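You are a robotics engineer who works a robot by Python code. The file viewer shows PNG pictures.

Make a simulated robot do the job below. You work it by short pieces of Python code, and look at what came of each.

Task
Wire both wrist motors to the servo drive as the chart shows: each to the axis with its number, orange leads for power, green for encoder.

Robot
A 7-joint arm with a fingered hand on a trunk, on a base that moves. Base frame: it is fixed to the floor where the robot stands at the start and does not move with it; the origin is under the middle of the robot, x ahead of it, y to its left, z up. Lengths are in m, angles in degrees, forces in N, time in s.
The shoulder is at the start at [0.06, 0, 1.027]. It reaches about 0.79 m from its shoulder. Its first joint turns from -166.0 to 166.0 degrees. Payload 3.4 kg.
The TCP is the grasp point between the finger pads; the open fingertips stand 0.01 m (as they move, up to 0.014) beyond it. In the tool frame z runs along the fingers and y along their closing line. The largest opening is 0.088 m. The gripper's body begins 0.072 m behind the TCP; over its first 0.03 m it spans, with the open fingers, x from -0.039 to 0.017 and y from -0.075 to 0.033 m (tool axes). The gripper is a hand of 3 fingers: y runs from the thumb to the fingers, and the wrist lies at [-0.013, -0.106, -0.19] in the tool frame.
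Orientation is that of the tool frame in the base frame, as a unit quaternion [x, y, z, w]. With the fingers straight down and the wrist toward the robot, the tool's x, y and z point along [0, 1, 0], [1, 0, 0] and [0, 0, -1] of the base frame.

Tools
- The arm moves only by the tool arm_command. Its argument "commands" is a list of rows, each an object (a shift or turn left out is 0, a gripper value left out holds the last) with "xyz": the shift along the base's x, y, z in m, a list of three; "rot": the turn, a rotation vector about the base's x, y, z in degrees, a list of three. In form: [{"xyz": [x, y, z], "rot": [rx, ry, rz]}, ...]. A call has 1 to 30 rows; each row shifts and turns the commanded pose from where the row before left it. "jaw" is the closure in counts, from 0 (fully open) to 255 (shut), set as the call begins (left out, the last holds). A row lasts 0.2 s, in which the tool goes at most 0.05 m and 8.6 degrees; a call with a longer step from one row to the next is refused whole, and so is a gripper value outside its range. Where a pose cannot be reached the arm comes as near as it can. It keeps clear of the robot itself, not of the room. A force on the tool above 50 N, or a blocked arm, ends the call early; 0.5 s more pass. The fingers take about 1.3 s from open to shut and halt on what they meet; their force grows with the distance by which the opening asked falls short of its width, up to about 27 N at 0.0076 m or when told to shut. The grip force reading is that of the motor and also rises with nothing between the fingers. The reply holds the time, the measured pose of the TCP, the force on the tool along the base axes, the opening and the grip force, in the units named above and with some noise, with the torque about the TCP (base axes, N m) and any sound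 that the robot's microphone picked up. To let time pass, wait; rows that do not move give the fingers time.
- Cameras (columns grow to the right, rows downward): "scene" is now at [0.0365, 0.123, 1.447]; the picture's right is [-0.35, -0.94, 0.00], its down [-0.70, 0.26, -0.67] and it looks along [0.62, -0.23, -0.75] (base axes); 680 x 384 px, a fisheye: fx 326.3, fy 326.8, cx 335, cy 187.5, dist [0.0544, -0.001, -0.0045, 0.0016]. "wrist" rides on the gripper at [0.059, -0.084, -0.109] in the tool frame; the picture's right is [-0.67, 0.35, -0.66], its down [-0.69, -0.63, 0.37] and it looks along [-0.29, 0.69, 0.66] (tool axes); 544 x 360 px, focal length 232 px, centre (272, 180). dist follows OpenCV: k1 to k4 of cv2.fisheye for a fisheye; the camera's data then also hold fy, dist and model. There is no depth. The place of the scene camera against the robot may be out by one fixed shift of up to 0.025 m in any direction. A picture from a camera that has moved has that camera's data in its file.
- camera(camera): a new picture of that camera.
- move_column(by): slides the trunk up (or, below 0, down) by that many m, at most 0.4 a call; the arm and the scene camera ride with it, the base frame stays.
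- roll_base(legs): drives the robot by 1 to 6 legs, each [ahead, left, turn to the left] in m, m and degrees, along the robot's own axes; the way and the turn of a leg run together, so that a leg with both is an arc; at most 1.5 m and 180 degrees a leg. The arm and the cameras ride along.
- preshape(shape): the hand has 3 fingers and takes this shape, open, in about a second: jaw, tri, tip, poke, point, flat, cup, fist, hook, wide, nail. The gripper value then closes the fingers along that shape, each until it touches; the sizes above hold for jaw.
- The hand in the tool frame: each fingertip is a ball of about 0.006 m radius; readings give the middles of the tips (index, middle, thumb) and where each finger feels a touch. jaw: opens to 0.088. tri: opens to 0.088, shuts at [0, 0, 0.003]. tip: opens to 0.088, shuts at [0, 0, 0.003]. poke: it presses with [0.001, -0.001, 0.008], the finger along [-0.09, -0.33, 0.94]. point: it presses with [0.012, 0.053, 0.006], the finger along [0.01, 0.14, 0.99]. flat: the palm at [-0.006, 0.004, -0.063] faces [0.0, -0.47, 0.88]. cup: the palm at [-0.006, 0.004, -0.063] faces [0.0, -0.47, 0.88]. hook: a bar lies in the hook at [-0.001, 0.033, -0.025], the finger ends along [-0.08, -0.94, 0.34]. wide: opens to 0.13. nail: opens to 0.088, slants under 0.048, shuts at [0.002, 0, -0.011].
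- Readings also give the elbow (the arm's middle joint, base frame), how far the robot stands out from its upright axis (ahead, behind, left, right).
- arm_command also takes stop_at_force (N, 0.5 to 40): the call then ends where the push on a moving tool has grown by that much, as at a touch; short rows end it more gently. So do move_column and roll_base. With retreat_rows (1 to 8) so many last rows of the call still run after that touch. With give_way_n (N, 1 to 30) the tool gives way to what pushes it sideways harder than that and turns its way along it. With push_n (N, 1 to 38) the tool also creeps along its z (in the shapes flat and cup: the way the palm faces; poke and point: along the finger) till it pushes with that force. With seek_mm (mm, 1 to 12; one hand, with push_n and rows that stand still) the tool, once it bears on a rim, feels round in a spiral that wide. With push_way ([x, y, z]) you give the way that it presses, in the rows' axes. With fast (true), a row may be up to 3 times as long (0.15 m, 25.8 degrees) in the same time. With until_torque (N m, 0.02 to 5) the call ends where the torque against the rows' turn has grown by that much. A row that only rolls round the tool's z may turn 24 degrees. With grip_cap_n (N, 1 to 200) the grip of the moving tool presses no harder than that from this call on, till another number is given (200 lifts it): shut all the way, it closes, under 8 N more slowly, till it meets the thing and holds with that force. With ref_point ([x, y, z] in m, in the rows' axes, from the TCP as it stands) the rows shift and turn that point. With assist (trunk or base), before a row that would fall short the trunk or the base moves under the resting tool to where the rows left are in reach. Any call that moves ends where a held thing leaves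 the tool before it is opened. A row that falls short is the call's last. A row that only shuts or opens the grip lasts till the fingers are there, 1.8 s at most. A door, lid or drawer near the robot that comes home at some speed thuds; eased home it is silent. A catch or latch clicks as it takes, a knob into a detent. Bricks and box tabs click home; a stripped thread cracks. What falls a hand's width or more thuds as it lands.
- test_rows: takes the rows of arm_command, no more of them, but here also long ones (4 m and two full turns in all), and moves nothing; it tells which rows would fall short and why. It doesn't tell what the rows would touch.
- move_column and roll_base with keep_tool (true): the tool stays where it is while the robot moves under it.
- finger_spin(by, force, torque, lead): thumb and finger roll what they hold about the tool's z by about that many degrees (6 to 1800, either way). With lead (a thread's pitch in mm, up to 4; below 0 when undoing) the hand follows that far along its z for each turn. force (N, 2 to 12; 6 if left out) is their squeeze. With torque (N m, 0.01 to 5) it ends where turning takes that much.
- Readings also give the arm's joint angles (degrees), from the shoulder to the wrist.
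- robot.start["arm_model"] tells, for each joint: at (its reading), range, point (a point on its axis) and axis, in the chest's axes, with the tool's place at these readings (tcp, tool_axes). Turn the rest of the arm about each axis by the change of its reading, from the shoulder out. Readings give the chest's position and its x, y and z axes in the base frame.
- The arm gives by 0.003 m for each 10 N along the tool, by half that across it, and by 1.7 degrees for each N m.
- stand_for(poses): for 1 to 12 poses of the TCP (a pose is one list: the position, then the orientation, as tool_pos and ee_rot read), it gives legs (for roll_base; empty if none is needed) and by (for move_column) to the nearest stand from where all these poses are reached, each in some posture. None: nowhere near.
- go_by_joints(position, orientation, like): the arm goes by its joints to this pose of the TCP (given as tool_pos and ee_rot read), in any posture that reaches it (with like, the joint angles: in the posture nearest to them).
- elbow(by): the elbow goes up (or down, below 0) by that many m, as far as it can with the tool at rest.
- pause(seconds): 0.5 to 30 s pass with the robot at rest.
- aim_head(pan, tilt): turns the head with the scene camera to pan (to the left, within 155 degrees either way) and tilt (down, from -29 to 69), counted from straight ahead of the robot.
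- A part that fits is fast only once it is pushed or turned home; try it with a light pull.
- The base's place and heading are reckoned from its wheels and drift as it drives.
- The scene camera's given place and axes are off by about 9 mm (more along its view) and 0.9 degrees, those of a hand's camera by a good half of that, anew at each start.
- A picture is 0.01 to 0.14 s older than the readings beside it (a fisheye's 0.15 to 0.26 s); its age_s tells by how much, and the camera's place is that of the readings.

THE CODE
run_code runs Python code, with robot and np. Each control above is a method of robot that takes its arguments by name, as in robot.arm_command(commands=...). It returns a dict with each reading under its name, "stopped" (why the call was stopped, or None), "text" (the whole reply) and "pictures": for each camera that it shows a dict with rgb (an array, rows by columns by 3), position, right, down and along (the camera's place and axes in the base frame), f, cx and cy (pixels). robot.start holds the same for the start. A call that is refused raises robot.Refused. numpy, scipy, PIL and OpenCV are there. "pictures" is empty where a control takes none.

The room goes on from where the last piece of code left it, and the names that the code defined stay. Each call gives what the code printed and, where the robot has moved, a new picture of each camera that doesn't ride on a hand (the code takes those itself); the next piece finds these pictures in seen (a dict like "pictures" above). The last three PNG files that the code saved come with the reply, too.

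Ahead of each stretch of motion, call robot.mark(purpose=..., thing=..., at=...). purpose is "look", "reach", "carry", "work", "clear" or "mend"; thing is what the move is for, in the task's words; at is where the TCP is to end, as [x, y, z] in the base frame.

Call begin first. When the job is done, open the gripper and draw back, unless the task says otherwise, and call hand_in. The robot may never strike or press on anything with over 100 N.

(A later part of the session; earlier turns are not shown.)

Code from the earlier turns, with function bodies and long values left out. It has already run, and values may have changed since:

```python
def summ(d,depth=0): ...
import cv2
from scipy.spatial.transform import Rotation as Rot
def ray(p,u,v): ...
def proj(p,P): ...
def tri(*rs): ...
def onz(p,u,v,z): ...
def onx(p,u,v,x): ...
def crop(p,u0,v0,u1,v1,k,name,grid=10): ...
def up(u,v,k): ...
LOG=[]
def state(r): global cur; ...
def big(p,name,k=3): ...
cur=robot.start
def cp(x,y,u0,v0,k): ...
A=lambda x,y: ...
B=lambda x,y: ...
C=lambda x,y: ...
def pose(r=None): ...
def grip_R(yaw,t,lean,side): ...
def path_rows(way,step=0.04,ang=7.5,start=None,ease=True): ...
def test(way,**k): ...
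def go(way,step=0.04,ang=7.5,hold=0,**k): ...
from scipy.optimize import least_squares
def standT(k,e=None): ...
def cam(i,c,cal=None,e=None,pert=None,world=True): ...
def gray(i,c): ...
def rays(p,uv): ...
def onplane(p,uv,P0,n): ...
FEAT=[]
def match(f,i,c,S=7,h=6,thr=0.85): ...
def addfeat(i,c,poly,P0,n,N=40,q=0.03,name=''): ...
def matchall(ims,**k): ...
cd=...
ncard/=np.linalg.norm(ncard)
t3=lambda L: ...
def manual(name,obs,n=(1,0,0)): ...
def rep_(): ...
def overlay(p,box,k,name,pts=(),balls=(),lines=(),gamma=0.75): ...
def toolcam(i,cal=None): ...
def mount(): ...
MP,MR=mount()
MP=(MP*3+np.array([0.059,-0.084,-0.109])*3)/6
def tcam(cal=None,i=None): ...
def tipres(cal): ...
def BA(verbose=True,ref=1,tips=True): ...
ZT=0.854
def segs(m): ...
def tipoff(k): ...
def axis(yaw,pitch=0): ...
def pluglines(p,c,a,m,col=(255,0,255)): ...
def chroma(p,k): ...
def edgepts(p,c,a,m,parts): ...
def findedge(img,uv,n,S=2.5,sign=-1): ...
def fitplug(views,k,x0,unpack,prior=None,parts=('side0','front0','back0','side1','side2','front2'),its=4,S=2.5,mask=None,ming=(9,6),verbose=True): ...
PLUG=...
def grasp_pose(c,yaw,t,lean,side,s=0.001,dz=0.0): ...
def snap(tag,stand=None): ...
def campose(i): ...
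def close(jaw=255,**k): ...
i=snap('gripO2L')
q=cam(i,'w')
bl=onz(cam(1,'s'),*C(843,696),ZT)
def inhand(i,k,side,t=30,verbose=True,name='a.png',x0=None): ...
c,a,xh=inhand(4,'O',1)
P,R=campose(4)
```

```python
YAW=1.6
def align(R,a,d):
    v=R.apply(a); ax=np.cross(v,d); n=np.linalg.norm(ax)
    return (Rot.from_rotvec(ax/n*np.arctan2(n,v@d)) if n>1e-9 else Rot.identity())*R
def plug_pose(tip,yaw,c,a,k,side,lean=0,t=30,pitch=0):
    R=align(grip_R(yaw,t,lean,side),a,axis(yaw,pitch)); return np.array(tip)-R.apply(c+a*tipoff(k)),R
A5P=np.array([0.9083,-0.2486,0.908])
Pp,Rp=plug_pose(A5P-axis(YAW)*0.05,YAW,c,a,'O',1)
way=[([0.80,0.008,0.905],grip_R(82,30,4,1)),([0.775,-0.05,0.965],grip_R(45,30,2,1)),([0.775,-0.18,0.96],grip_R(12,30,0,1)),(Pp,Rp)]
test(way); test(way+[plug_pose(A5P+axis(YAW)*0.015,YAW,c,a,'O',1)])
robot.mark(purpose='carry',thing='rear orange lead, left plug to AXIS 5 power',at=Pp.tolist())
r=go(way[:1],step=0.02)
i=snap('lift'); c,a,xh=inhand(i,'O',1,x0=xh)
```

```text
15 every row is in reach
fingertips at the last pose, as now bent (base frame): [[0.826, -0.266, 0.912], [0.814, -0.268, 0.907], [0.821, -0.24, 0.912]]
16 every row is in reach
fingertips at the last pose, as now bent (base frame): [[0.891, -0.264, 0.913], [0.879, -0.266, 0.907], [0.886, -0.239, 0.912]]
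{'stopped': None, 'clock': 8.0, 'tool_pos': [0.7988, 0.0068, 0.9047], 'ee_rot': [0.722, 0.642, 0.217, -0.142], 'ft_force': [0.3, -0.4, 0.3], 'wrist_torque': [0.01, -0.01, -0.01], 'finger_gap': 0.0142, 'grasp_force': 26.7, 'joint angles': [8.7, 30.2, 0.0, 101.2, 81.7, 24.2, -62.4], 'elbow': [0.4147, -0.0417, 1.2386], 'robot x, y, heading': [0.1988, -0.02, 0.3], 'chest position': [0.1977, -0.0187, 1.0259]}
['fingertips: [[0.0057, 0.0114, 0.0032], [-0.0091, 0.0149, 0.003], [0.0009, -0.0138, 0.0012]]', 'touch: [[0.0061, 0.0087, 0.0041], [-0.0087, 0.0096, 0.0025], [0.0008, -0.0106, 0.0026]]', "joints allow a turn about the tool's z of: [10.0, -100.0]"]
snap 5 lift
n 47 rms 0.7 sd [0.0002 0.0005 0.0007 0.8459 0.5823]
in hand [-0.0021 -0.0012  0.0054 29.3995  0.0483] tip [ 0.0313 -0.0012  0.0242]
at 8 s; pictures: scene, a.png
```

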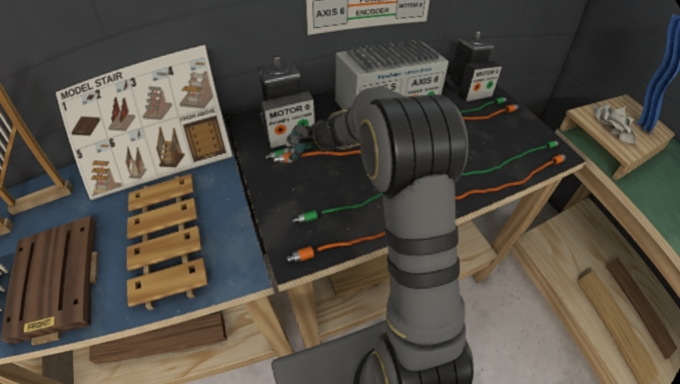

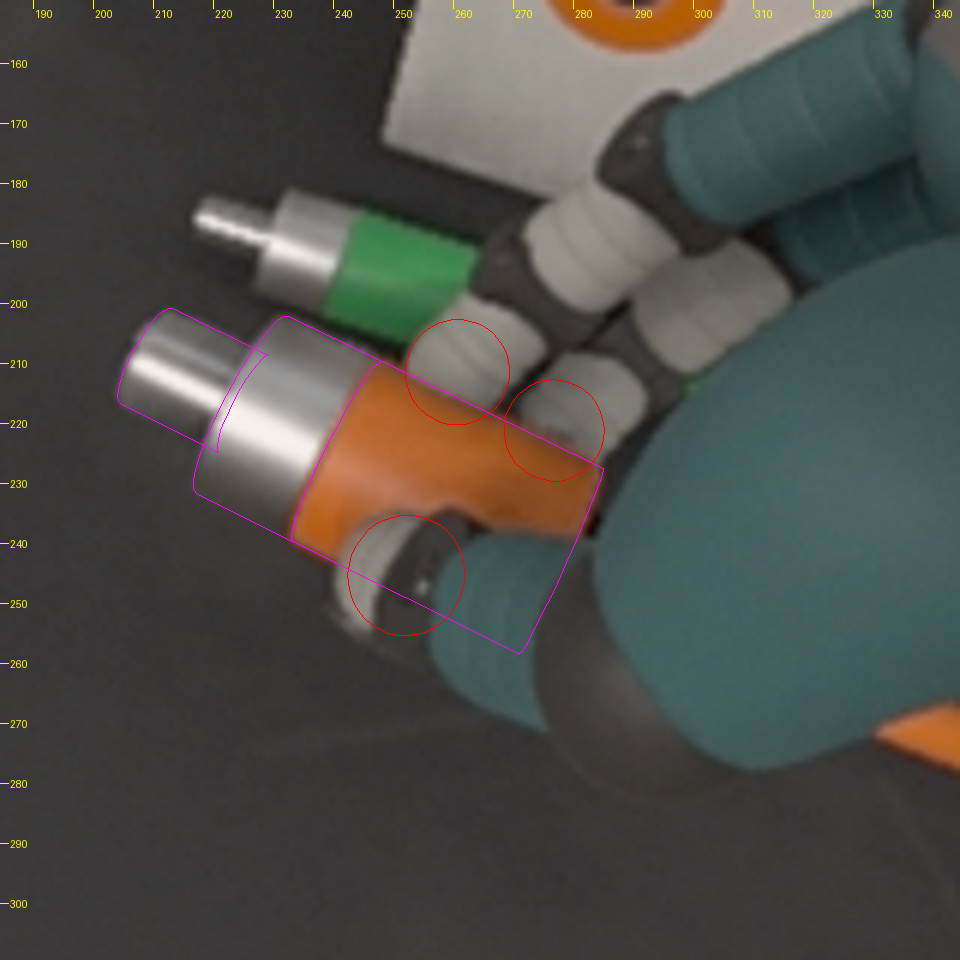

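```python
Pp,Rp=plug_pose(A5P-axis(YAW)*0.05,YAW,c,a,'O',1)
r=go(way[1:3]+[(Pp,Rp)],step=0.035)
i=snap('preA5P'); c,a,xh=inhand(i,'O',1,x0=xh); big(LOG[i]['w'],'w.png')
```

```text
{'stopped': None, 'clock': 11.4, 'tool_pos': [0.8189, -0.252, 0.9146], 'ee_rot': [0.967, 0.013, 0.255, -0.004], 'ft_force': [-0.3, -0.5, -0.6], 'wrist_torque': [0.01, -0.03, -0.01], 'finger_gap': 0.0116, 'grasp_force': 19.8, 'joint angles': [-25.0, 61.4, -67.4, 82.5, 45.1, 29.2, 60.0], 'elbow': [0.4841, 0.0518, 1.1397], 'robot x, y, heading': [0.1988, -0.02, 0.3], 'chest position': [0.1977, -0.0186, 1.0259]}
['fingertips: [[0.003, 0.0041, 0.001], [-0.0083, 0.0073, 0.0001], [0.0031, -0.0026, 0.0001]]', "joints allow a turn about the tool's z of: [50.0, -80.0]"]
snap 6 preA5P
n 7 rms 0.48 sd [0.0222 0.     0.0804 5.2312 3.6305]
in hand [ 0.004   0.0013  0.0028 16.097  -2.6252] tip [ 0.0408 -0.0004  0.0134]
at 13 s; pictures: scene, a.png, w.png
```

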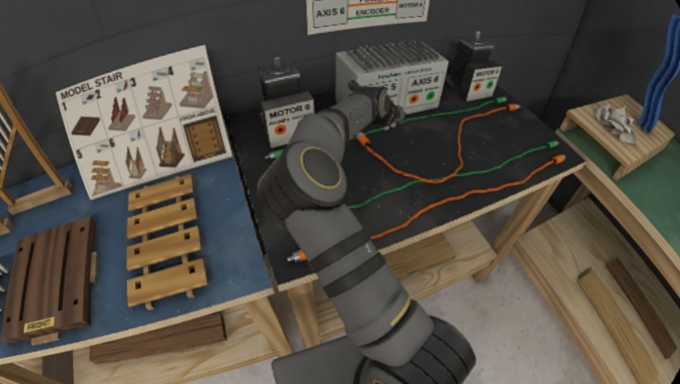

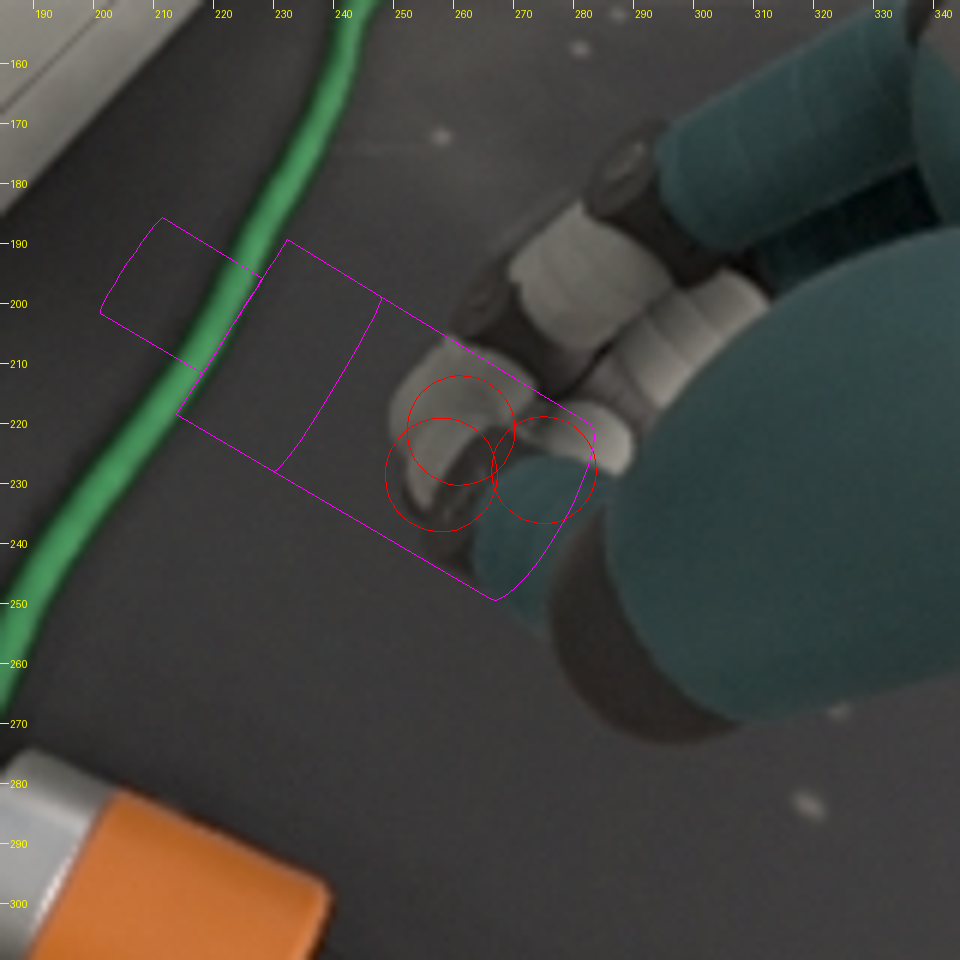

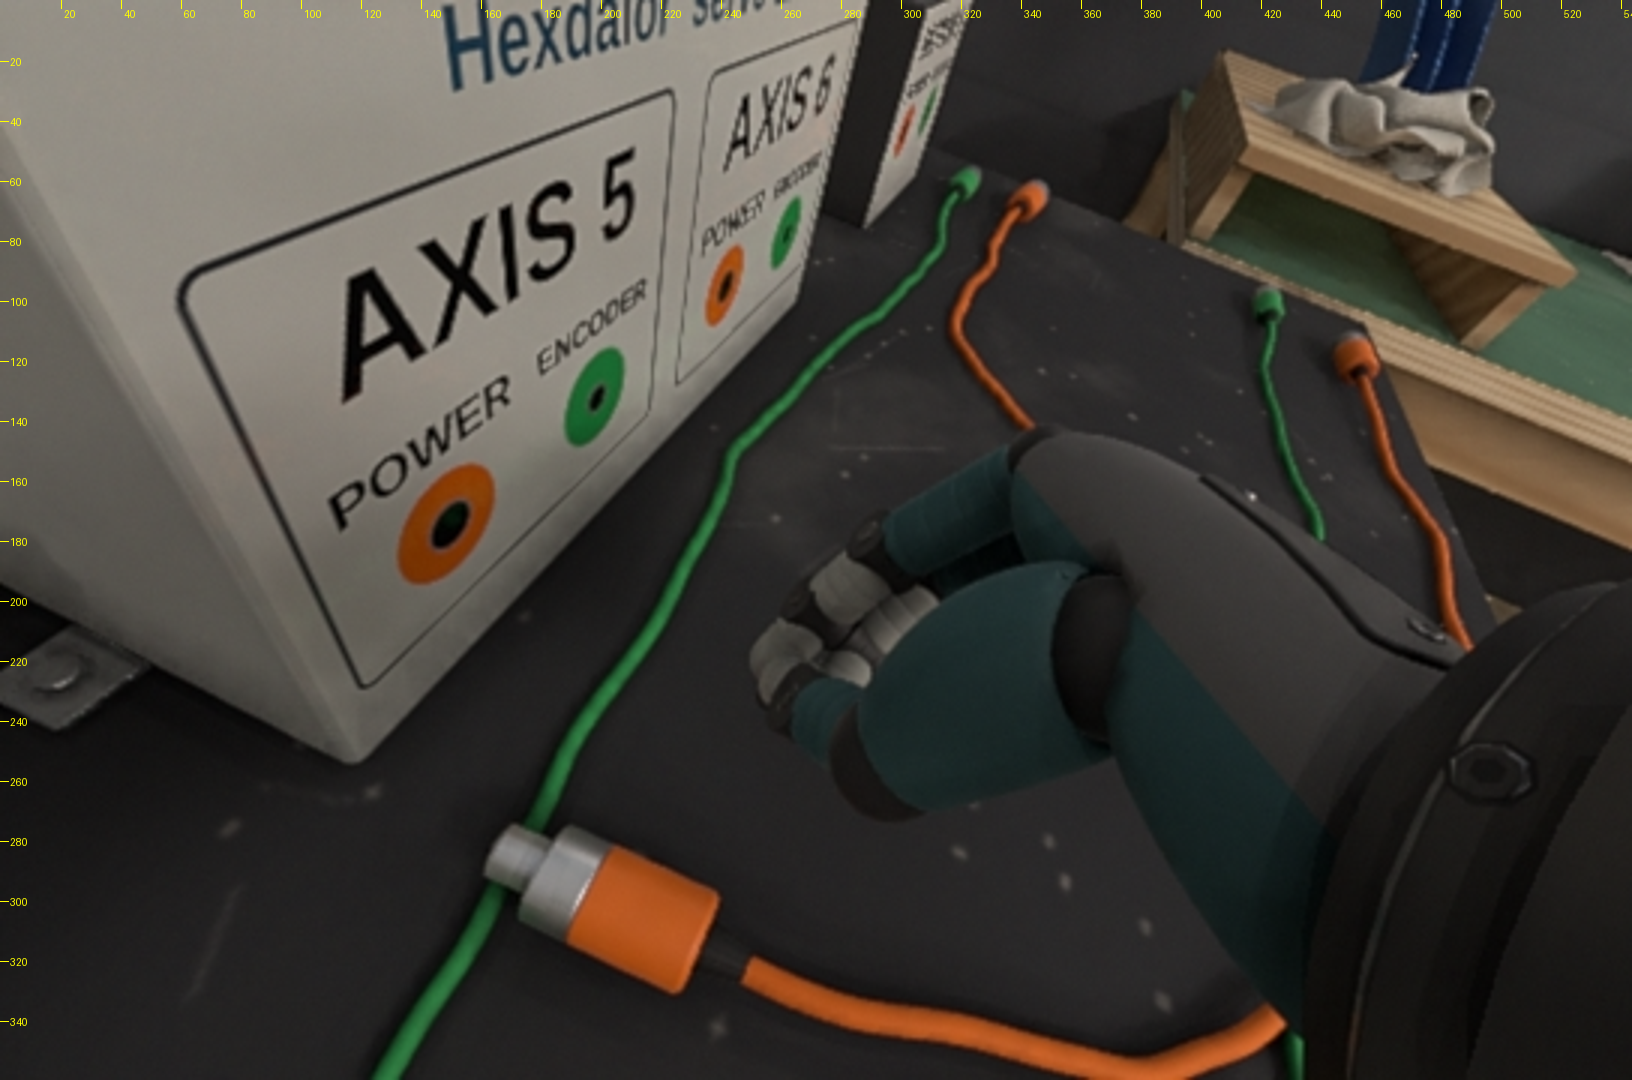

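```python
print(cur['text'])
def ringfit(p,P0,k,R0=0.016,yaw=None,verbose=False):
    """fit the coloured ring's outer edge on the face plane through P0; returns centre's pixel, 3D centre on that plane, radius"""
    n=axis(YAW if yaw is None else yaw); e1=np.array([-n[1],n[0],0]); e2=np.array([0,0,1.]); ch=chroma(p,k); x=np.array([0,0,R0]); th=np.linspace(0,2*np.pi,48,endpoint=False)
    def pts(x,dr=0): return P0+(x[0]+(x[2]+dr)*np.cos(th))[:,None]*e1+(x[1]+(x[2]+dr)*np.sin(th))[:,None]*e2
    uc=proj(p,P0)[0]; u0,v0=np.maximum(uc-80,0).astype(int); ch=ch[v0:v0+160,u0:u0+160]
    for S in (6,4,2.5,1.5):
        uv=proj(p,pts(x)); tg=np.roll(uv,-1,0)-np.roll(uv,1,0); nn=np.stack([tg[:,1],-tg[:,0]],1); nn/=np.linalg.norm(nn,axis=1,keepdims=True)
        nn*=np.sign(((uv-uv.mean(0))*nn).sum(1))[:,None]; S=min(S,max(1.5,0.5*np.linalg.norm(uv-uv.mean(0),axis=1).min()))
        e=np.array([findedge(ch,u-[u0,v0],m,S) for u,m in zip(uv,nn)]); ok=e[:,1]>0.4*np.percentile(e[:,1],80); tar=uv+e[:,:1]*nn
        f=least_squares(lambda x:(((proj(p,pts(x))-tar)*nn).sum(1))[ok],x,loss='cauchy',f_scale=0.4,x_scale=1e-3); x=f.x
    C_=P0+x[0]*e1+x[1]*e2
    if verbose: print('ring',C_,'r',round(x[2],5),'n',ok.sum(),'rms',np.sqrt(np.mean(f.fun**2)).round(2))
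    return proj(p,C_)[0],C_,x[2]
def ringlines(P,r=0.016,col=(0,255,255)):
    n=axis(YAW); e1=np.array([-n[1],n[0],0]); th=np.linspace(0,2*np.pi,40)[:,None]; return [(P+r*(np.cos(th)*e1+np.sin(th)*np.array([0,0,1.])),col)]
FD={f['name']:f for f in FEAT if f.get('manual')}
for nm,k in (('m6pow','O'),('m6enc','G')):
    for ic in ((0,'w'),(1,'w'),(4,'s')):
        uv,_,_=ringfit(cam(*ic),FD[nm]['P'],k,verbose=True); FD[nm]['obs'][ic]=uv
q=cam(6,'w'); nF=axis(YAW)
SOCK={}
for nm,k,uv in (('a5pow','O',(446,524)),('a5enc','G',(594,397)),('a6pow','O',(724,286)),('a6enc','G',(786,232))):
    P0=onplane(q,up(*uv,3),A5P,nF)[0]; u,Cc,rr=ringfit(q,P0,k,verbose=True); SOCK[nm]=Cc
    FEAT.append(dict(P=Cc,n=nF,ref=(6,'w'),obs={(6,'w'):u},name=nm,manual=True)); FD[nm]=FEAT[-1]
crop(LOG[6]['s'],335,75,475,205,9,'b.png',10)
```

```text
clock: 11.4
tool_pos: [0.8189, -0.252, 0.9146]
ee_rot: [0.967, 0.013, 0.255, -0.004]
ft_force: [-0.3, -0.5, -0.6]
wrist_torque: [0.01, -0.03, -0.01]
finger_gap: 0.0116
grasp_force: 19.8
shape: jaw
fingertips: [[0.003, 0.0041, 0.001], [-0.0083, 0.0073, 0.0001], [0.0031, -0.0026, 0.0001]]
joint angles: [-25.0, 61.4, -67.4, 82.5, 45.1, 29.2, 60.0]
elbow: [0.4841, 0.0518, 1.1397]
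joints allow a turn about the tool's z of: [50.0, -80.0]
trunk travel left (down, up): [-0.5, 0.09]
robot x, y, heading: [0.1988, -0.02, 0.3]
stands out: [0.633, 0.253, 0.249, 0.279]
chest position: [0.1977, -0.0186, 1.0259]
chest axes: [[1.0, 0.0031, -0.0001], [-0.0031, 1.0, -0.0005], [0.0001, 0.0005, 1.0]]
head pan, tilt: [-20.2, 48.3]
ring [0.9006 0.0056 0.9082] r 0.01468 n 48 rms 0.08
ring [0.9006 0.0057 0.9085] r 0.01484 n 48 rms 0.07
ring [0.9006 0.0061 0.9092] r 0.01536 n 48 rms 0.1
ring [ 0.9021 -0.0556  0.9085] r 0.01463 n 48 rms 0.07
ring [ 0.9021 -0.0557  0.9087] r 0.01459 n 48 rms 0.09
ring [ 0.9021 -0.0552  0.9092] r 0.01529 n 48 rms 0.16
ring [ 0.9084 -0.252   0.9105] r 0.01531 n 48 rms 0.14
ring [ 0.9101 -0.3122  0.9109] r 0.01504 n 48 rms 0.19
ring [ 0.9125 -0.3974  0.9109] r 0.01491 n 48 rms 0.11
ring [ 0.9141 -0.4572  0.9113] r 0.01473 n 48 rms 0.15
at 13 s; pictures: b.png
```

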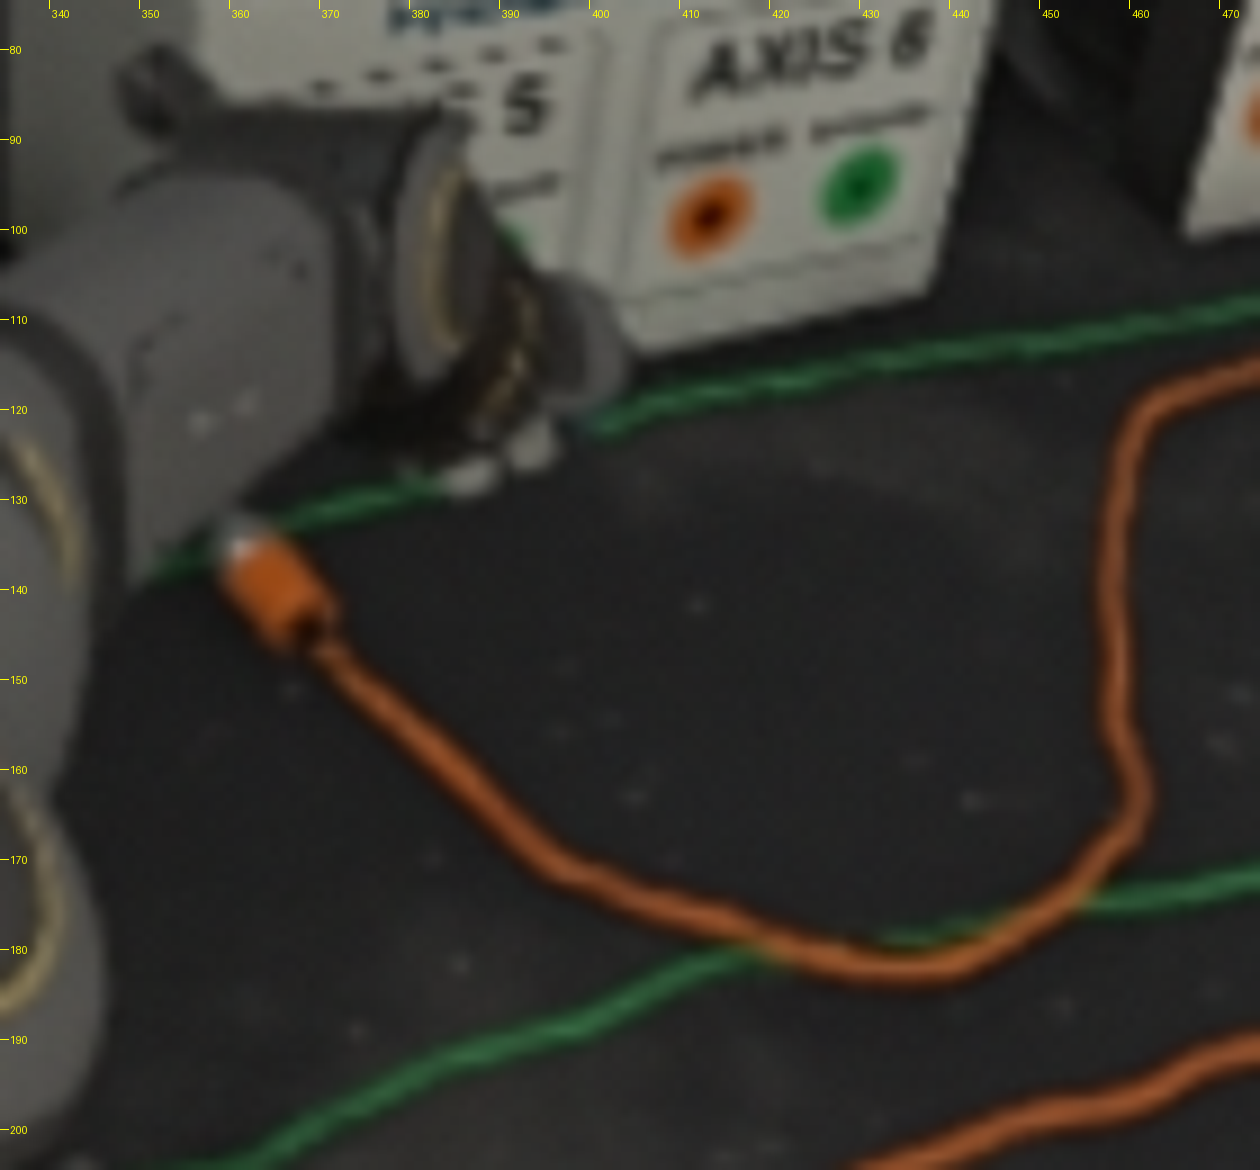

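```python
SP,SR=0.0009,0.0018
addfeat(6,'w',t3([(170,260),(440,0),(850,10),(790,290),(360,720)]),A5P,nF,N=50,name='drive')
addfeat(6,'w',t3([(800,400),(900,330),(990,430),(850,510),(740,540)]),[0,0,ZT],[0,0,1],N=5,q=0.02,name='table')
addfeat(6,'w',t3([(1050,300),(1220,330),(1260,480),(1080,410)]),[0,0,ZT],[0,0,1],N=6,q=0.02,name='table')
addfeat(6,'w',t3([(920,835),(1080,820),(1200,1010),(1140,1020),(900,900)]),[0,0,ZT],[0,0,1],N=6,q=0.02,name='table')
addfeat(6,'w',t3([(190,780),(420,770),(400,860),(190,870)]),[0,0,ZT],[0,0,1],N=2,q=0.02,name='table')
addfeat(3,'w',t3([(20,20),(700,20),(500,260),(20,120)]),cd[0]+[0.005,0,0.0],ncard,N=25,name='card')
for nm,k in (('a6pow','O'),('a6enc','G')):
    FD[nm]['obs'][(6,'s')]=ringfit(cam(6,'s'),FD[nm]['P'],k)[0]
FD['a5pow']['obs'][(1,'s')]=np.array(C(948,553))
FD['a6pow']['obs'][(1,'w')]=ringfit(cam(1,'w'),FD['a6pow']['P'],'O',verbose=True)[0]
allims=[(i,c) for i in range(7) for c in 'ws' if not(c=='s' and i in(3,5))]
matchall(allims,S=5); BA(); matchall(allims,S=3); BA(); rep_()
v=np.array([f['P'] for f in FEAT if f['name']=='drive' and len(f['obs'])>=2]); print(len(v),np.sort(v@nF))
v=np.array([f['P'] for f in FEAT if f['name']=='m6' and len(f['obs'])>=3]); print(len(v),np.sort(v@nF))
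```

```text
ring [ 0.9126 -0.4013  0.9076] r 0.01495 n 48 rms 0.17
(0, 'w') 132; (0, 's') 91; (1, 'w') 62; (1, 's') 141; (2, 'w') 35; (2, 's') 137; (3, 'w') 29; (4, 'w') 53; (4, 's') 152; (5, 'w') 61; (6, 'w') 0; (6, 's') 130; 
cost 1148 2895 it 23 {(2, 's'): (137, 0.08), (2, 'w'): (106, 0.08), (3, 'w'): (54, 0.06), (4, 's'): (154, 0.08), (4, 'w'): (53, 0.06), (5, 'w'): (61, 0.07), (6, 's'): (132, 0.08), (6, 'w'): (11, 0.06)}
w [ 3.8375 -5.2628 -5.4549] [-0.3066 -0.3716 -0.375 ] sd [0.5 0.6 1.1] [0.13 0.14 0.16]
s [ 1.1798 16.9472  4.8914] [0.0203 0.356  0.0966] sd [2.3 1.9 2.3] [0.15 0.18 0.19]
stand {0: array([-0.002 , -0.0007,  0.0003]), 1: array([0., 0., 0.])} tips [-0.2 -0.4 -0.4 -0.   0.3  0.4  0.  -0.7  0.2  0.2  0.1 -0.6]
(0, 'w') 135; (0, 's') 89; (1, 'w') 61; (1, 's') 141; (2, 'w') 36; (2, 's') 140; (3, 'w') 32; (4, 'w') 55; (4, 's') 153; (5, 'w') 65; (6, 'w') 0; (6, 's') 132; 
cost 443 2918 it 7 {(2, 's'): (140, 0.07), (2, 'w'): (104, 0.08), (3, 'w'): (57, 0.07), (4, 's'): (155, 0.08), (4, 'w'): (55, 0.06), (5, 'w'): (65, 0.07), (6, 's'): (134, 0.08), (6, 'w'): (12, 0.05)}
w [ 3.7625 -5.4004 -5.4073] [-0.3535 -0.3406 -0.3648] sd [0.5 0.6 1.1] [0.13 0.14 0.16]
s [ 0.8797 16.9009  4.7921] [0.0102 0.3783 0.1194] sd [2.3 1.8 2.3] [0.15 0.18 0.19]
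stand {0: array([-0.002 , -0.0006,  0.0004]), 1: array([0., 0., 0.])} tips [-0.2 -0.4 -0.4 -0.   0.2  0.4 -0.  -0.7  0.2  0.3  0.1 -0.5]
m6pow [0.903  0.0051 0.9069]
m6enc [ 0.904  -0.0563  0.9076]
TL [0.9038 0.038  0.9749]
BL [0.9053 0.038  0.851 ]
chartBL [ 1.1223 -0.1429  1.0623]
G2tip [0.8626 0.0586 0.861 ]
O2tip [0.8073 0.0524 0.8658]
a5pow [ 0.9104 -0.2531  0.907 ]
a5enc [ 0.9101 -0.3122  0.9109]
a6pow [ 0.9155 -0.4038  0.9065]
a6enc [ 0.9173 -0.4653  0.9071]
table 30 0.8523446457147337 [0.8493 0.8502 0.8515 0.8516 0.8517 0.8518 0.8519 0.8519 0.852  0.852  0.8521 0.8522 0.8523 0.8523 0.8523 0.8524 0.8524 0.8525 0.8526 0.8532 0.8537 0.8539
 0.8542 0.8549 0.8549 0.8607 0.862  0.8621 0.8629 0.8671]
blue 10 0.8520651363611297 [0.8515 0.8519 0.8519 0.852  0.852  0.8521 0.8521 0.8751 0.8752 0.8754]
m6 19 0.902511787827808 [0.9012 0.9018 0.9018 0.9018 0.902  0.9021 0.9022 0.9023 0.9023 0.9025 0.9033 0.9034 0.9035 0.9041 0.9041 0.9041 0.9043 0.9043 0.9048]
chart 10 1.122217654756592 [1.1202 1.1204 1.1205 1.1205 1.1207 1.1237 1.1243 1.1253 1.1253 1.1253]
2 [0.9038 0.9038]
19 [0.901  0.9014 0.9014 0.9014 0.9015 0.9015 0.9017 0.9018 0.902  0.9021 0.9023 0.9023 0.9024 0.9027 0.9027 0.9027 0.903  0.9031 0.9036]
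at 13 s; pictures: none, as the robot has not moved
```

```python
ZT=0.852; DF=0.903
def lying(i,k,uv,yaw0,views=None,name='a.png',z=None,pitch=False,mask=None,S=4,c0=None):
    """pose of a plug lying on the bench; uv = rough pixel of its coloured body in picture i (wrist)"""
    p=cam(*i) if isinstance(i,tuple) else cam(i,'w'); zc=(ZT+PLUG[k]['r']) if z is None else z
    c0=onz(p,*uv,zc) if c0 is None else np.array(c0); V=[p]+[cam(*v) for v in (views or [])]
    un=lambda x:(x[:3],axis(x[3],x[4]),PLUG[k])
    x=fitplug(V,k,[*c0,yaw0,0],un,prior=lambda x:np.array([(x[2]-zc)/(0.003 if pitch else 0.0005),x[4]/(6 if pitch else 0.3)]),its=6,S=S,mask=mask,parts=('side0','front0','back0','side1','side2','front2','front1'))
    u,v=proj(p,x[:3])[0].astype(int); h=int(np.clip(0.06*p['f']/np.linalg.norm(x[:3]-p['position']),25,70))
    if name: overlay(p,(u-h,v-h,u+h,v+h),900//(2*h),name,lines=pluglines(p,*un(x)))
    print('lying',k,x); return x
xo=lying(6,'O',up(648,920,3),12,views=[(6,'s')],pitch=True)
print('drive top',onplane(cam(4,'s'),cp(288,360,325,35,9),nF*DF,nF),onplane(cam(4,'s'),cp(1112,232,325,35,9),nF*DF,nF))
def grasp_pose(c,yaw,k,t,side,gap,s=-0.001,clear=0.0):
    """tips down on the bench: lean so that the thumb and the lower finger touch together"""
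    h=gap/2+0.006; tips=np.array([[0.0054,h-0.001,0.003],[-0.0091,h,0.003],[0.0003,-h-0.0005,0.0023]])
    from scipy.optimize import brentq
    def f(l): z=grip_R(yaw,t,l,side).apply(tips)[:,2]; return min(z[0],z[1])-z[2]
    lean=brentq(f,-20,20); R=grip_R(yaw,t,lean,side); T=R.apply(tips); mid=((T[0]+T[1])/2+T[2])/2
    P=np.array(c)+axis(yaw)*s-mid; P[2]=ZT+0.006+clear-T[:,2].min()
    print('lean',round(lean,1),'tip heights',(P[2]+T[:,2]-ZT)*1000,'P',P); return P,R,lean
Pg,Rg,_=grasp_pose(xo[:3],xo[3],'O',25,1,0.034)
```

```text
n 126 rms 0.66 sd [0.0001 0.0001 0.0003 0.2119 0.4993]
lying O [ 0.8254 -0.2106  0.864   3.4467 -1.5027]
drive top [[ 0.9092 -0.2087  1.0228]] [[ 0.9175 -0.5052  1.0232]]
lean 5.7 tip heights [11.9995  6.      6.    ] P [ 0.824  -0.2109  0.8623]
at 13 s; pictures: a.png
```

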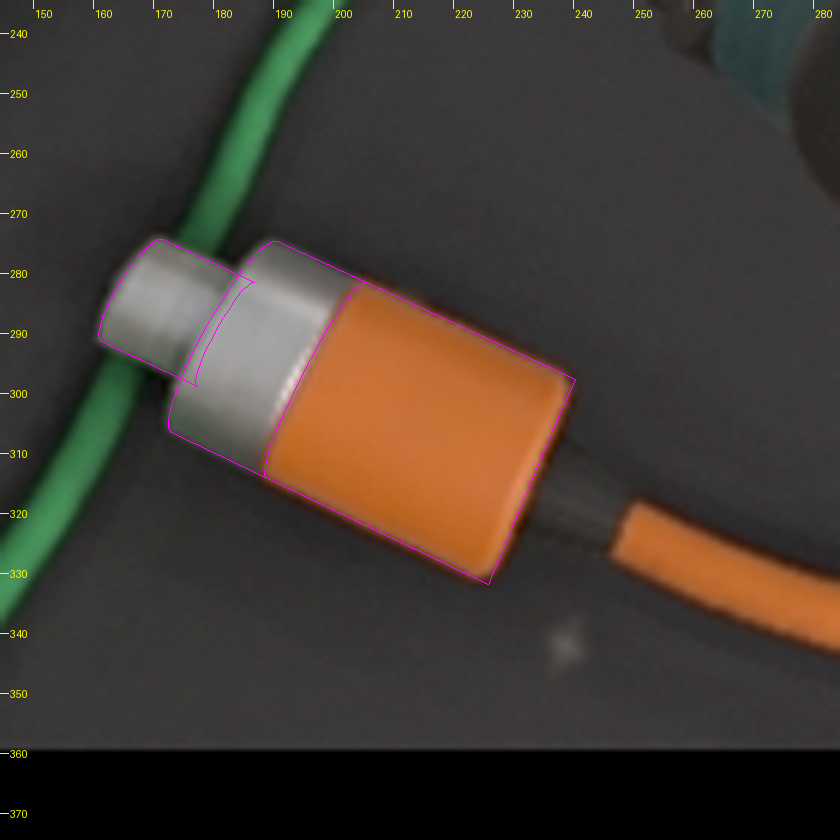

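```python
def toolpose(i):
    p=cam(i,'w'); t=tcam(); Rc=Rot.from_matrix(np.stack([p['right'],p['down'],p['along']],1)); Rt=Rot.from_matrix(np.stack([t['right'],t['down'],t['along']],1))
    R=Rc*Rt.inv(); return p['position']-R.apply(t['position']),R
def w2o(P):
    Rz,t=standT(LOG[-1]['stand']); return (Rz.T@(np.array(P)-t))
def o2w(P,R):
    Rz,t=standT(LOG[-1]['stand']); return Rz@P+t,Rot.from_matrix(Rz)*R
def mark(purpose,thing,at): robot.mark(purpose=purpose,thing=thing,at=[round(float(v),4) for v in w2o(at)])
def rows_o(rows):
    Rz,_=standT(LOG[-1]['stand']); return [{k:(Rz.T@np.array(v)).tolist() for k,v in r.items()} for r in rows]
def state(r):
    global cur
    cur=r
    print({k:r[k] for k in ('stopped','clock','tool_pos','ft_force','wrist_torque','finger_gap','grasp_force','joint angles') if k in r})
    print('  ',[l for l in r['text'].split('\n') if not any(l.startswith(k) for k in ('clock','tool_pos','ee_rot','ft_force','wrist_torque','finger_gap','grasp_force','joint','elbow','robot x','chest','head pan','trunk travel','shape','stands out'))])
def go(way,step=0.04,ang=7.5,hold=0,ease=True,pre=0,**k):
    global EST
    z=[dict(xyz=[0,0,0])]
    rows=z*pre+rows_o(path_rows(way,step,ang,start=EST,ease=ease))+z*hold
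    r=robot.arm_command(commands=rows,**k); state(r)
    EST=(np.array(way[-1][0],float),way[-1][1]) if not r['stopped'] else (o2w(*pose(r))[0],way[-1][1])
    return r
def test(way,**k):
    rows=rows_o(path_rows(way,start=EST,**k)); r=robot.test_rows(commands=rows); print(len(rows),r['text'].split('\nfingertips')[0])
EST=toolpose(6); print(EST[0],campose(6)[0],pose()[0])
Pg,Rg,_=grasp_pose(xo[:3],xo[3],'O',25,1,0.034)
mark('mend','rear orange lead, left plug',Pg)
r=go([(Pg+[0,-0.008,0.042],Rg),(Pg+[0,0,0.022],Rg),(Pg+[0,0,0.008],Rg)],step=0.015,jaw=158)
r=go([(Pg+[0,0,-0.003],Rg)],step=0.003,stop_at_force=3)
i=snap('atO2Lb'); print(Pg,campose(i)[0])
q=cam(i,'w'); overlay(q,(170,130,350,310),5,'a.png',lines=pluglines(q,xo[:3],axis(xo[3]),PLUG['O']))
```

```text
[ 0.8193 -0.2517  0.9149] [ 0.8195 -0.2524  0.9147] [ 0.8189 -0.252   0.9146]
lean 5.7 tip heights [11.9995  6.      6.    ] P [ 0.824  -0.2109  0.8623]
{'stopped': None, 'clock': 15.0, 'tool_pos': [0.8253, -0.2114, 0.8693], 'ft_force': [-0.2, -0.7, 0.1], 'wrist_torque': [0.02, 0.0, 0.01], 'finger_gap': 0.0318, 'grasp_force': 0.0, 'joint angles': [-32.3, 71.1, -69.9, 82.4, 41.7, 28.9, 68.2]}
   ['fingertips: [[0.006, 0.0226, 0.0042], [-0.0091, 0.0233, 0.0036], [0.0002, -0.0228, 0.0025]]']
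{'stopped': "stopped in row 5: the force on the tool changed by as much as was asked; the commanded pose now lies on the row's line, as far along as the tool got", 'clock': 16.9, 'tool_pos': [0.825, -0.2105, 0.8637], 'ft_force': [-0.4, 0.5, 0.9], 'wrist_torque': [0.01, 0.0, -0.04], 'finger_gap': 0.0328, 'grasp_force': 0.0, 'joint angles': [-32.2, 71.5, -69.2, 82.6, 41.9, 28.3, 68.3]}
   ['fingertips: [[0.006, 0.0226, 0.0042], [-0.0091, 0.0233, 0.0036], [-0.0001, -0.0226, 0.0022]]', 'touch: [-, -, [-0.0037, -0.0244, 0.0089]]', "stopped in row 5: the force on the tool changed by as much as was asked; the commanded pose now lies on the row's line, as far along as the tool got"]
snap 7 atO2Lb
[ 0.824  -0.2109  0.8623] [ 0.8253 -0.2116  0.8644]
at 18 s; pictures: scene, a.png
```

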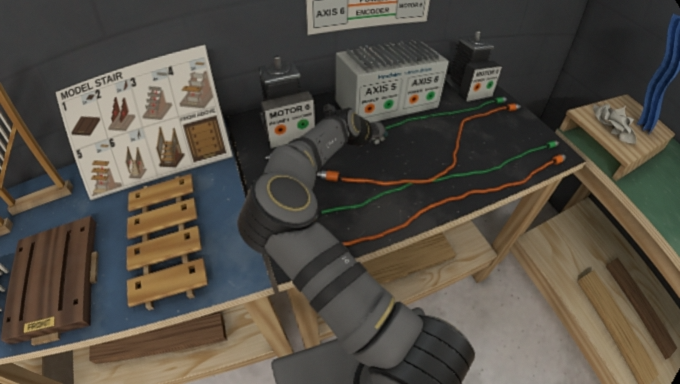

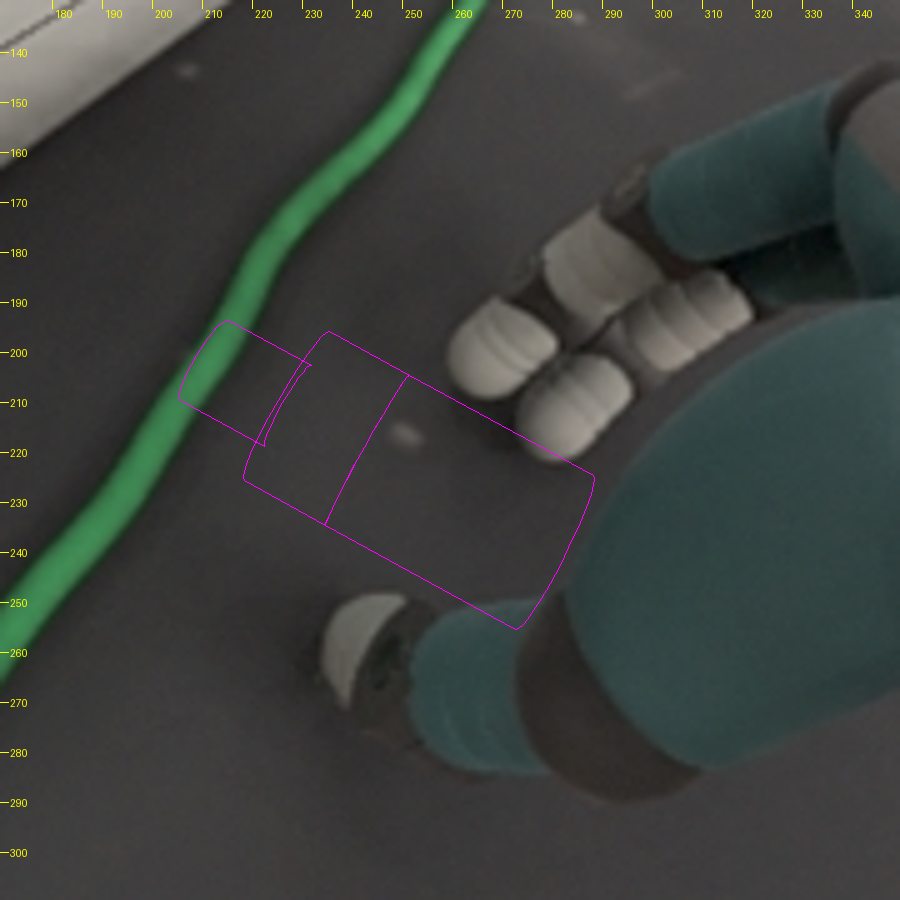

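```python
import time
time.sleep(1.0)
j=snap('rest')
crop(LOG[7]['s'],300,150,380,205,10,'a.png',10); crop(LOG[j]['s'],300,150,380,205,10,'b.png',10); big(LOG[j]['w'],'w.png',2)
def blobs(p,k,thr=45,minA=15):
    ch=chroma(p,k); I=p['rgb'].astype(float)
    m=((ch>thr)&((I[...,0]>1.55*I[...,1]) if k=='O' else (I[...,1]>1.25*I[...,2]))).astype(np.uint8)
    return m
for q in (LOG[7]['s'],LOG[j]['s']):
    m=cv2.erode(blobs(q,'O')[150:205,300:380],np.ones((5,5),np.uint8)); print(np.argwhere(m).mean(0)[::-1]+[300,150])
```

```text
snap 8 rest
[333.1667 171.6944]
[328.8983 200.0847]
at 22 s; pictures: a.png, b.png, w.png
```

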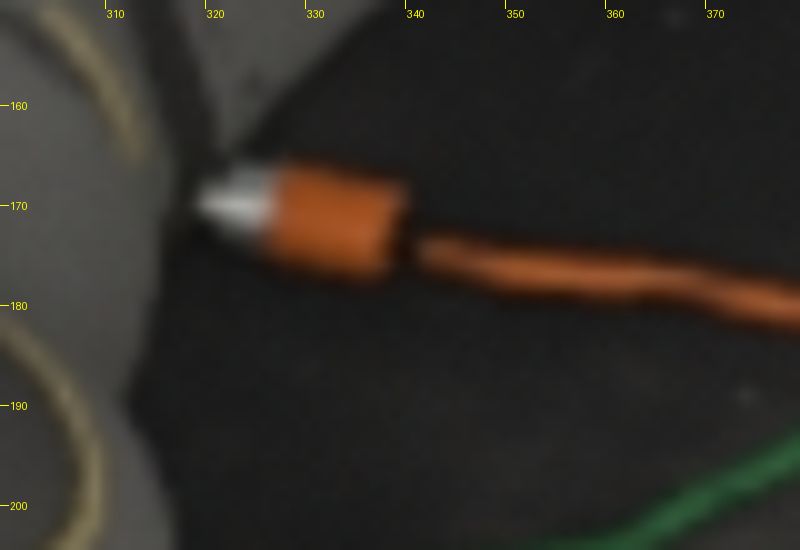

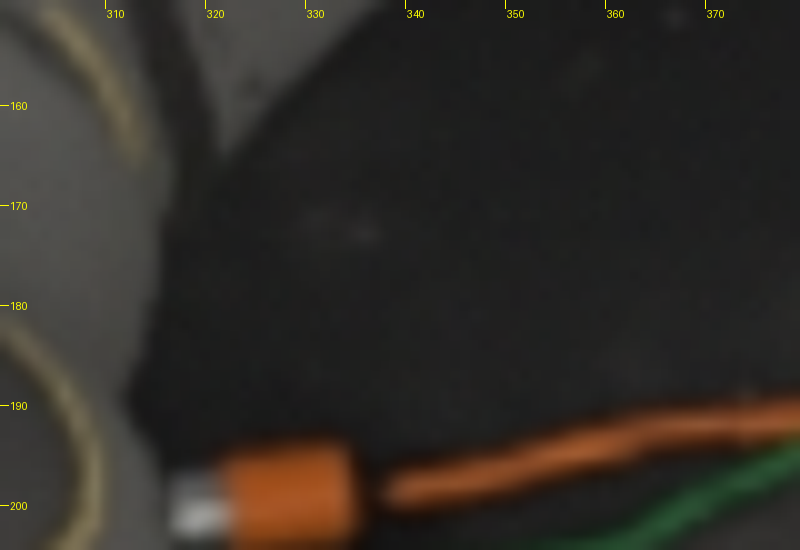

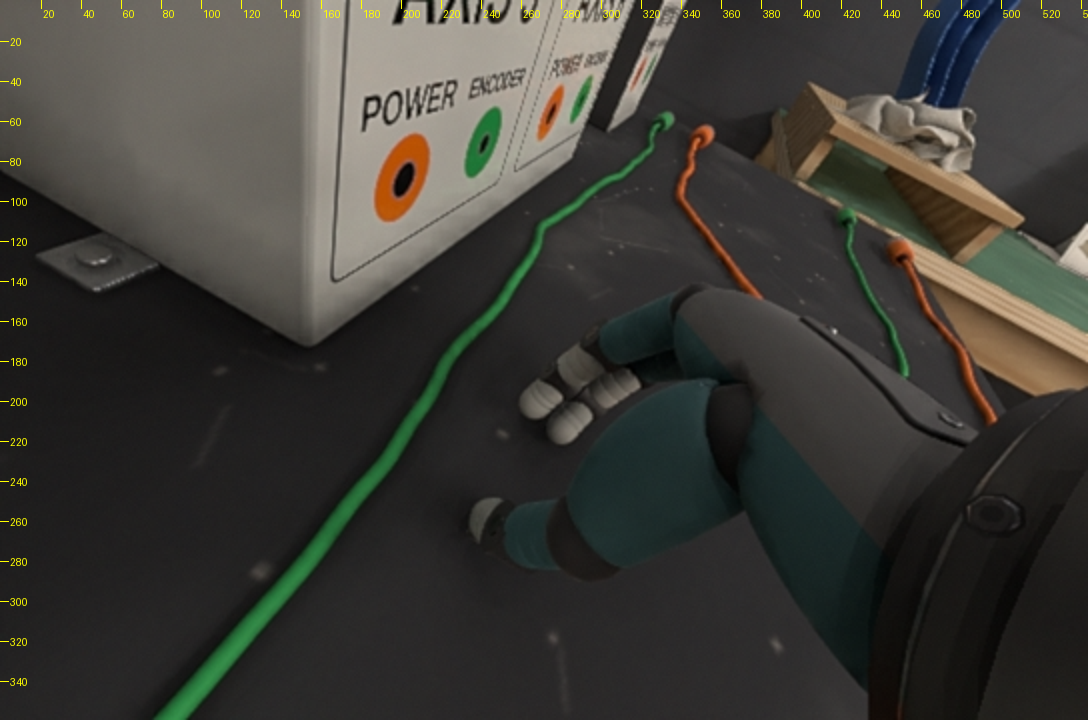

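```python
def ocent(q,box,k='O',e=5):
    u0,v0,u1,v1=box; m=cv2.erode(blobs(q,k)[v0:v1,u0:u1],np.ones((e,e),np.uint8)); return np.argwhere(m).mean(0)[::-1]+[u0,v0]
mark('mend','rear orange lead, left plug',EST[0])
for n in range(3):
    q=robot.camera(camera='scene')['pictures']['scene']; print(ocent(q,(300,160,400,235)))
    r=robot.pause(seconds=1.0)
cur=r
j=snap('rest'); print(ocent(LOG[j]['s'],(300,160,400,235)),r['clock'])
crop(LOG[j]['s'],280,160,440,260,8,'a.png',10)
```

```text
[328.9535 201.7907]
[329.2162 203.5676]
[329.3158 203.6053]
snap 9 rest
[329.3158 203.6053] 25.8
at 26 s; pictures: scene, a.png
```

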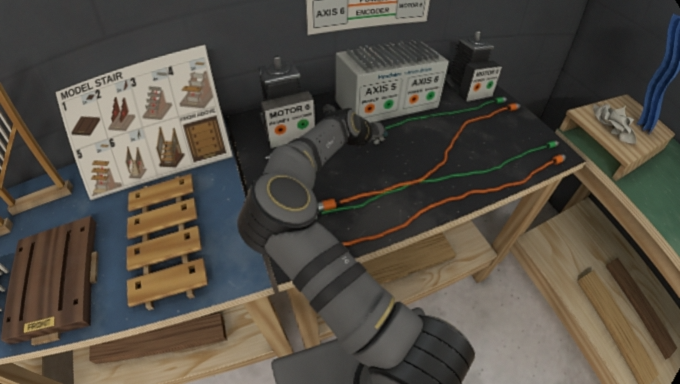

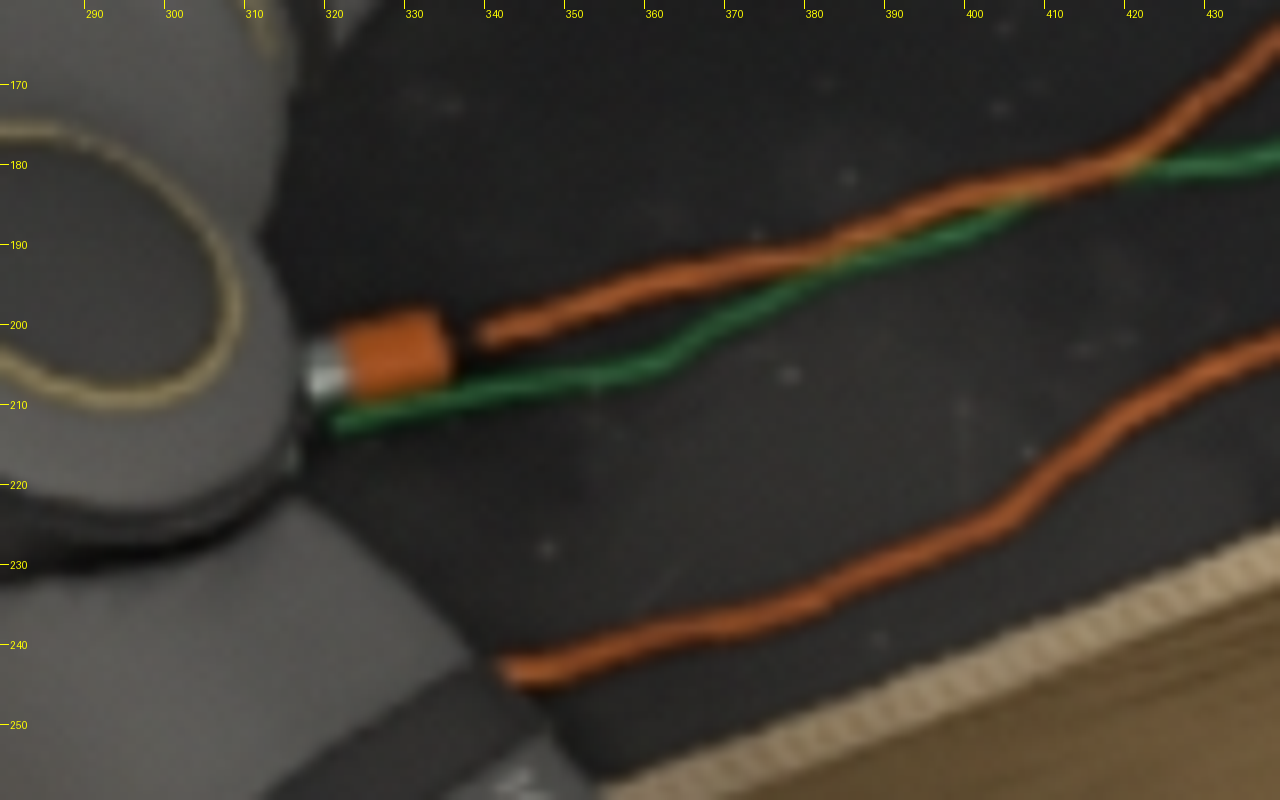

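```python
q=tcam()
for nm,uv,xs in (('mid tip',(280.6,213.3),(-0.0091,)),('mid distal base',(288,207),(-0.0091,-0.0105)),('mid middle a',(300,197.5),(-0.0091,-0.011)),('mid middle b',(314,190),(-0.0091,-0.011)),('mid prox',(325,183),(-0.0091,-0.011)),
                 ('idx middle a',(285,185),(0.0054,0.007)),('idx middle b',(294,177),(0.0054,0.007)),('idx prox a',(308,170),(0.0054,0.007)),('idx prox b',(334,158),(0.0054,0.007))):
    print(nm,[onplane(q,uv,[x,0,0],np.array([1.,0,0]))[0] for x in xs])
xg=lying(3,'G',(277,184),91.7,views=[(4,'w'),(5,'w'),(2,'w'),(1,'w')],c0=[0.863,0.0206,0.861],S=2.5,name='b.png')
q=cam(9,'s'); P,R=EST
overlay(q,(355,112,400,152),20,'a.png',balls=[(P+R.apply(t),0.006,(255,0,0)) for t in cur['fingertips']],pts=[(P+R.apply([-0.01,y,z]),(0,255,255)) for y in (0.03,0.04,0.05) for z in (-0.02,-0.035,-0.05)])
print(LOG[9]['s']['position'],R.inv().apply(P-q['position']))
```

```text
mid tip [array([-0.0091,  0.0223,  0.0024])]
mid distal base [array([-0.0091,  0.0265, -0.0036]), array([-0.0105,  0.0287, -0.0013])]
mid middle a [array([-0.0091,  0.0323, -0.0134]), array([-0.011 ,  0.0354, -0.0106])]
mid middle b [array([-0.0091,  0.0343, -0.0259]), array([-0.011 ,  0.0375, -0.0235])]
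mid prox [array([-0.0091,  0.0372, -0.0347]), array([-0.011 ,  0.0404, -0.0325])]
idx middle a [array([ 0.0054,  0.0321, -0.0115]), array([ 0.007 ,  0.0288, -0.0145])]
idx middle b [array([ 0.0054,  0.0372, -0.0183]), array([ 0.007 ,  0.0338, -0.0211])]
idx prox a [array([ 0.0054,  0.037 , -0.0314]), array([ 0.007 ,  0.0336, -0.0339])]
idx prox b [array([ 0.0054,  0.0355, -0.0527]), array([ 0.007 ,  0.0321, -0.0545])]
n 259 rms 0.5 sd [0.0003 0.0001 0.0003 0.3407 0.2527]
lying G [ 0.8634  0.02    0.8611 90.9185 -0.1681]
[0.2344 0.1038 1.447 ] [0.2716 0.2944 0.7892]
at 26 s; pictures: b.png, a.png
```

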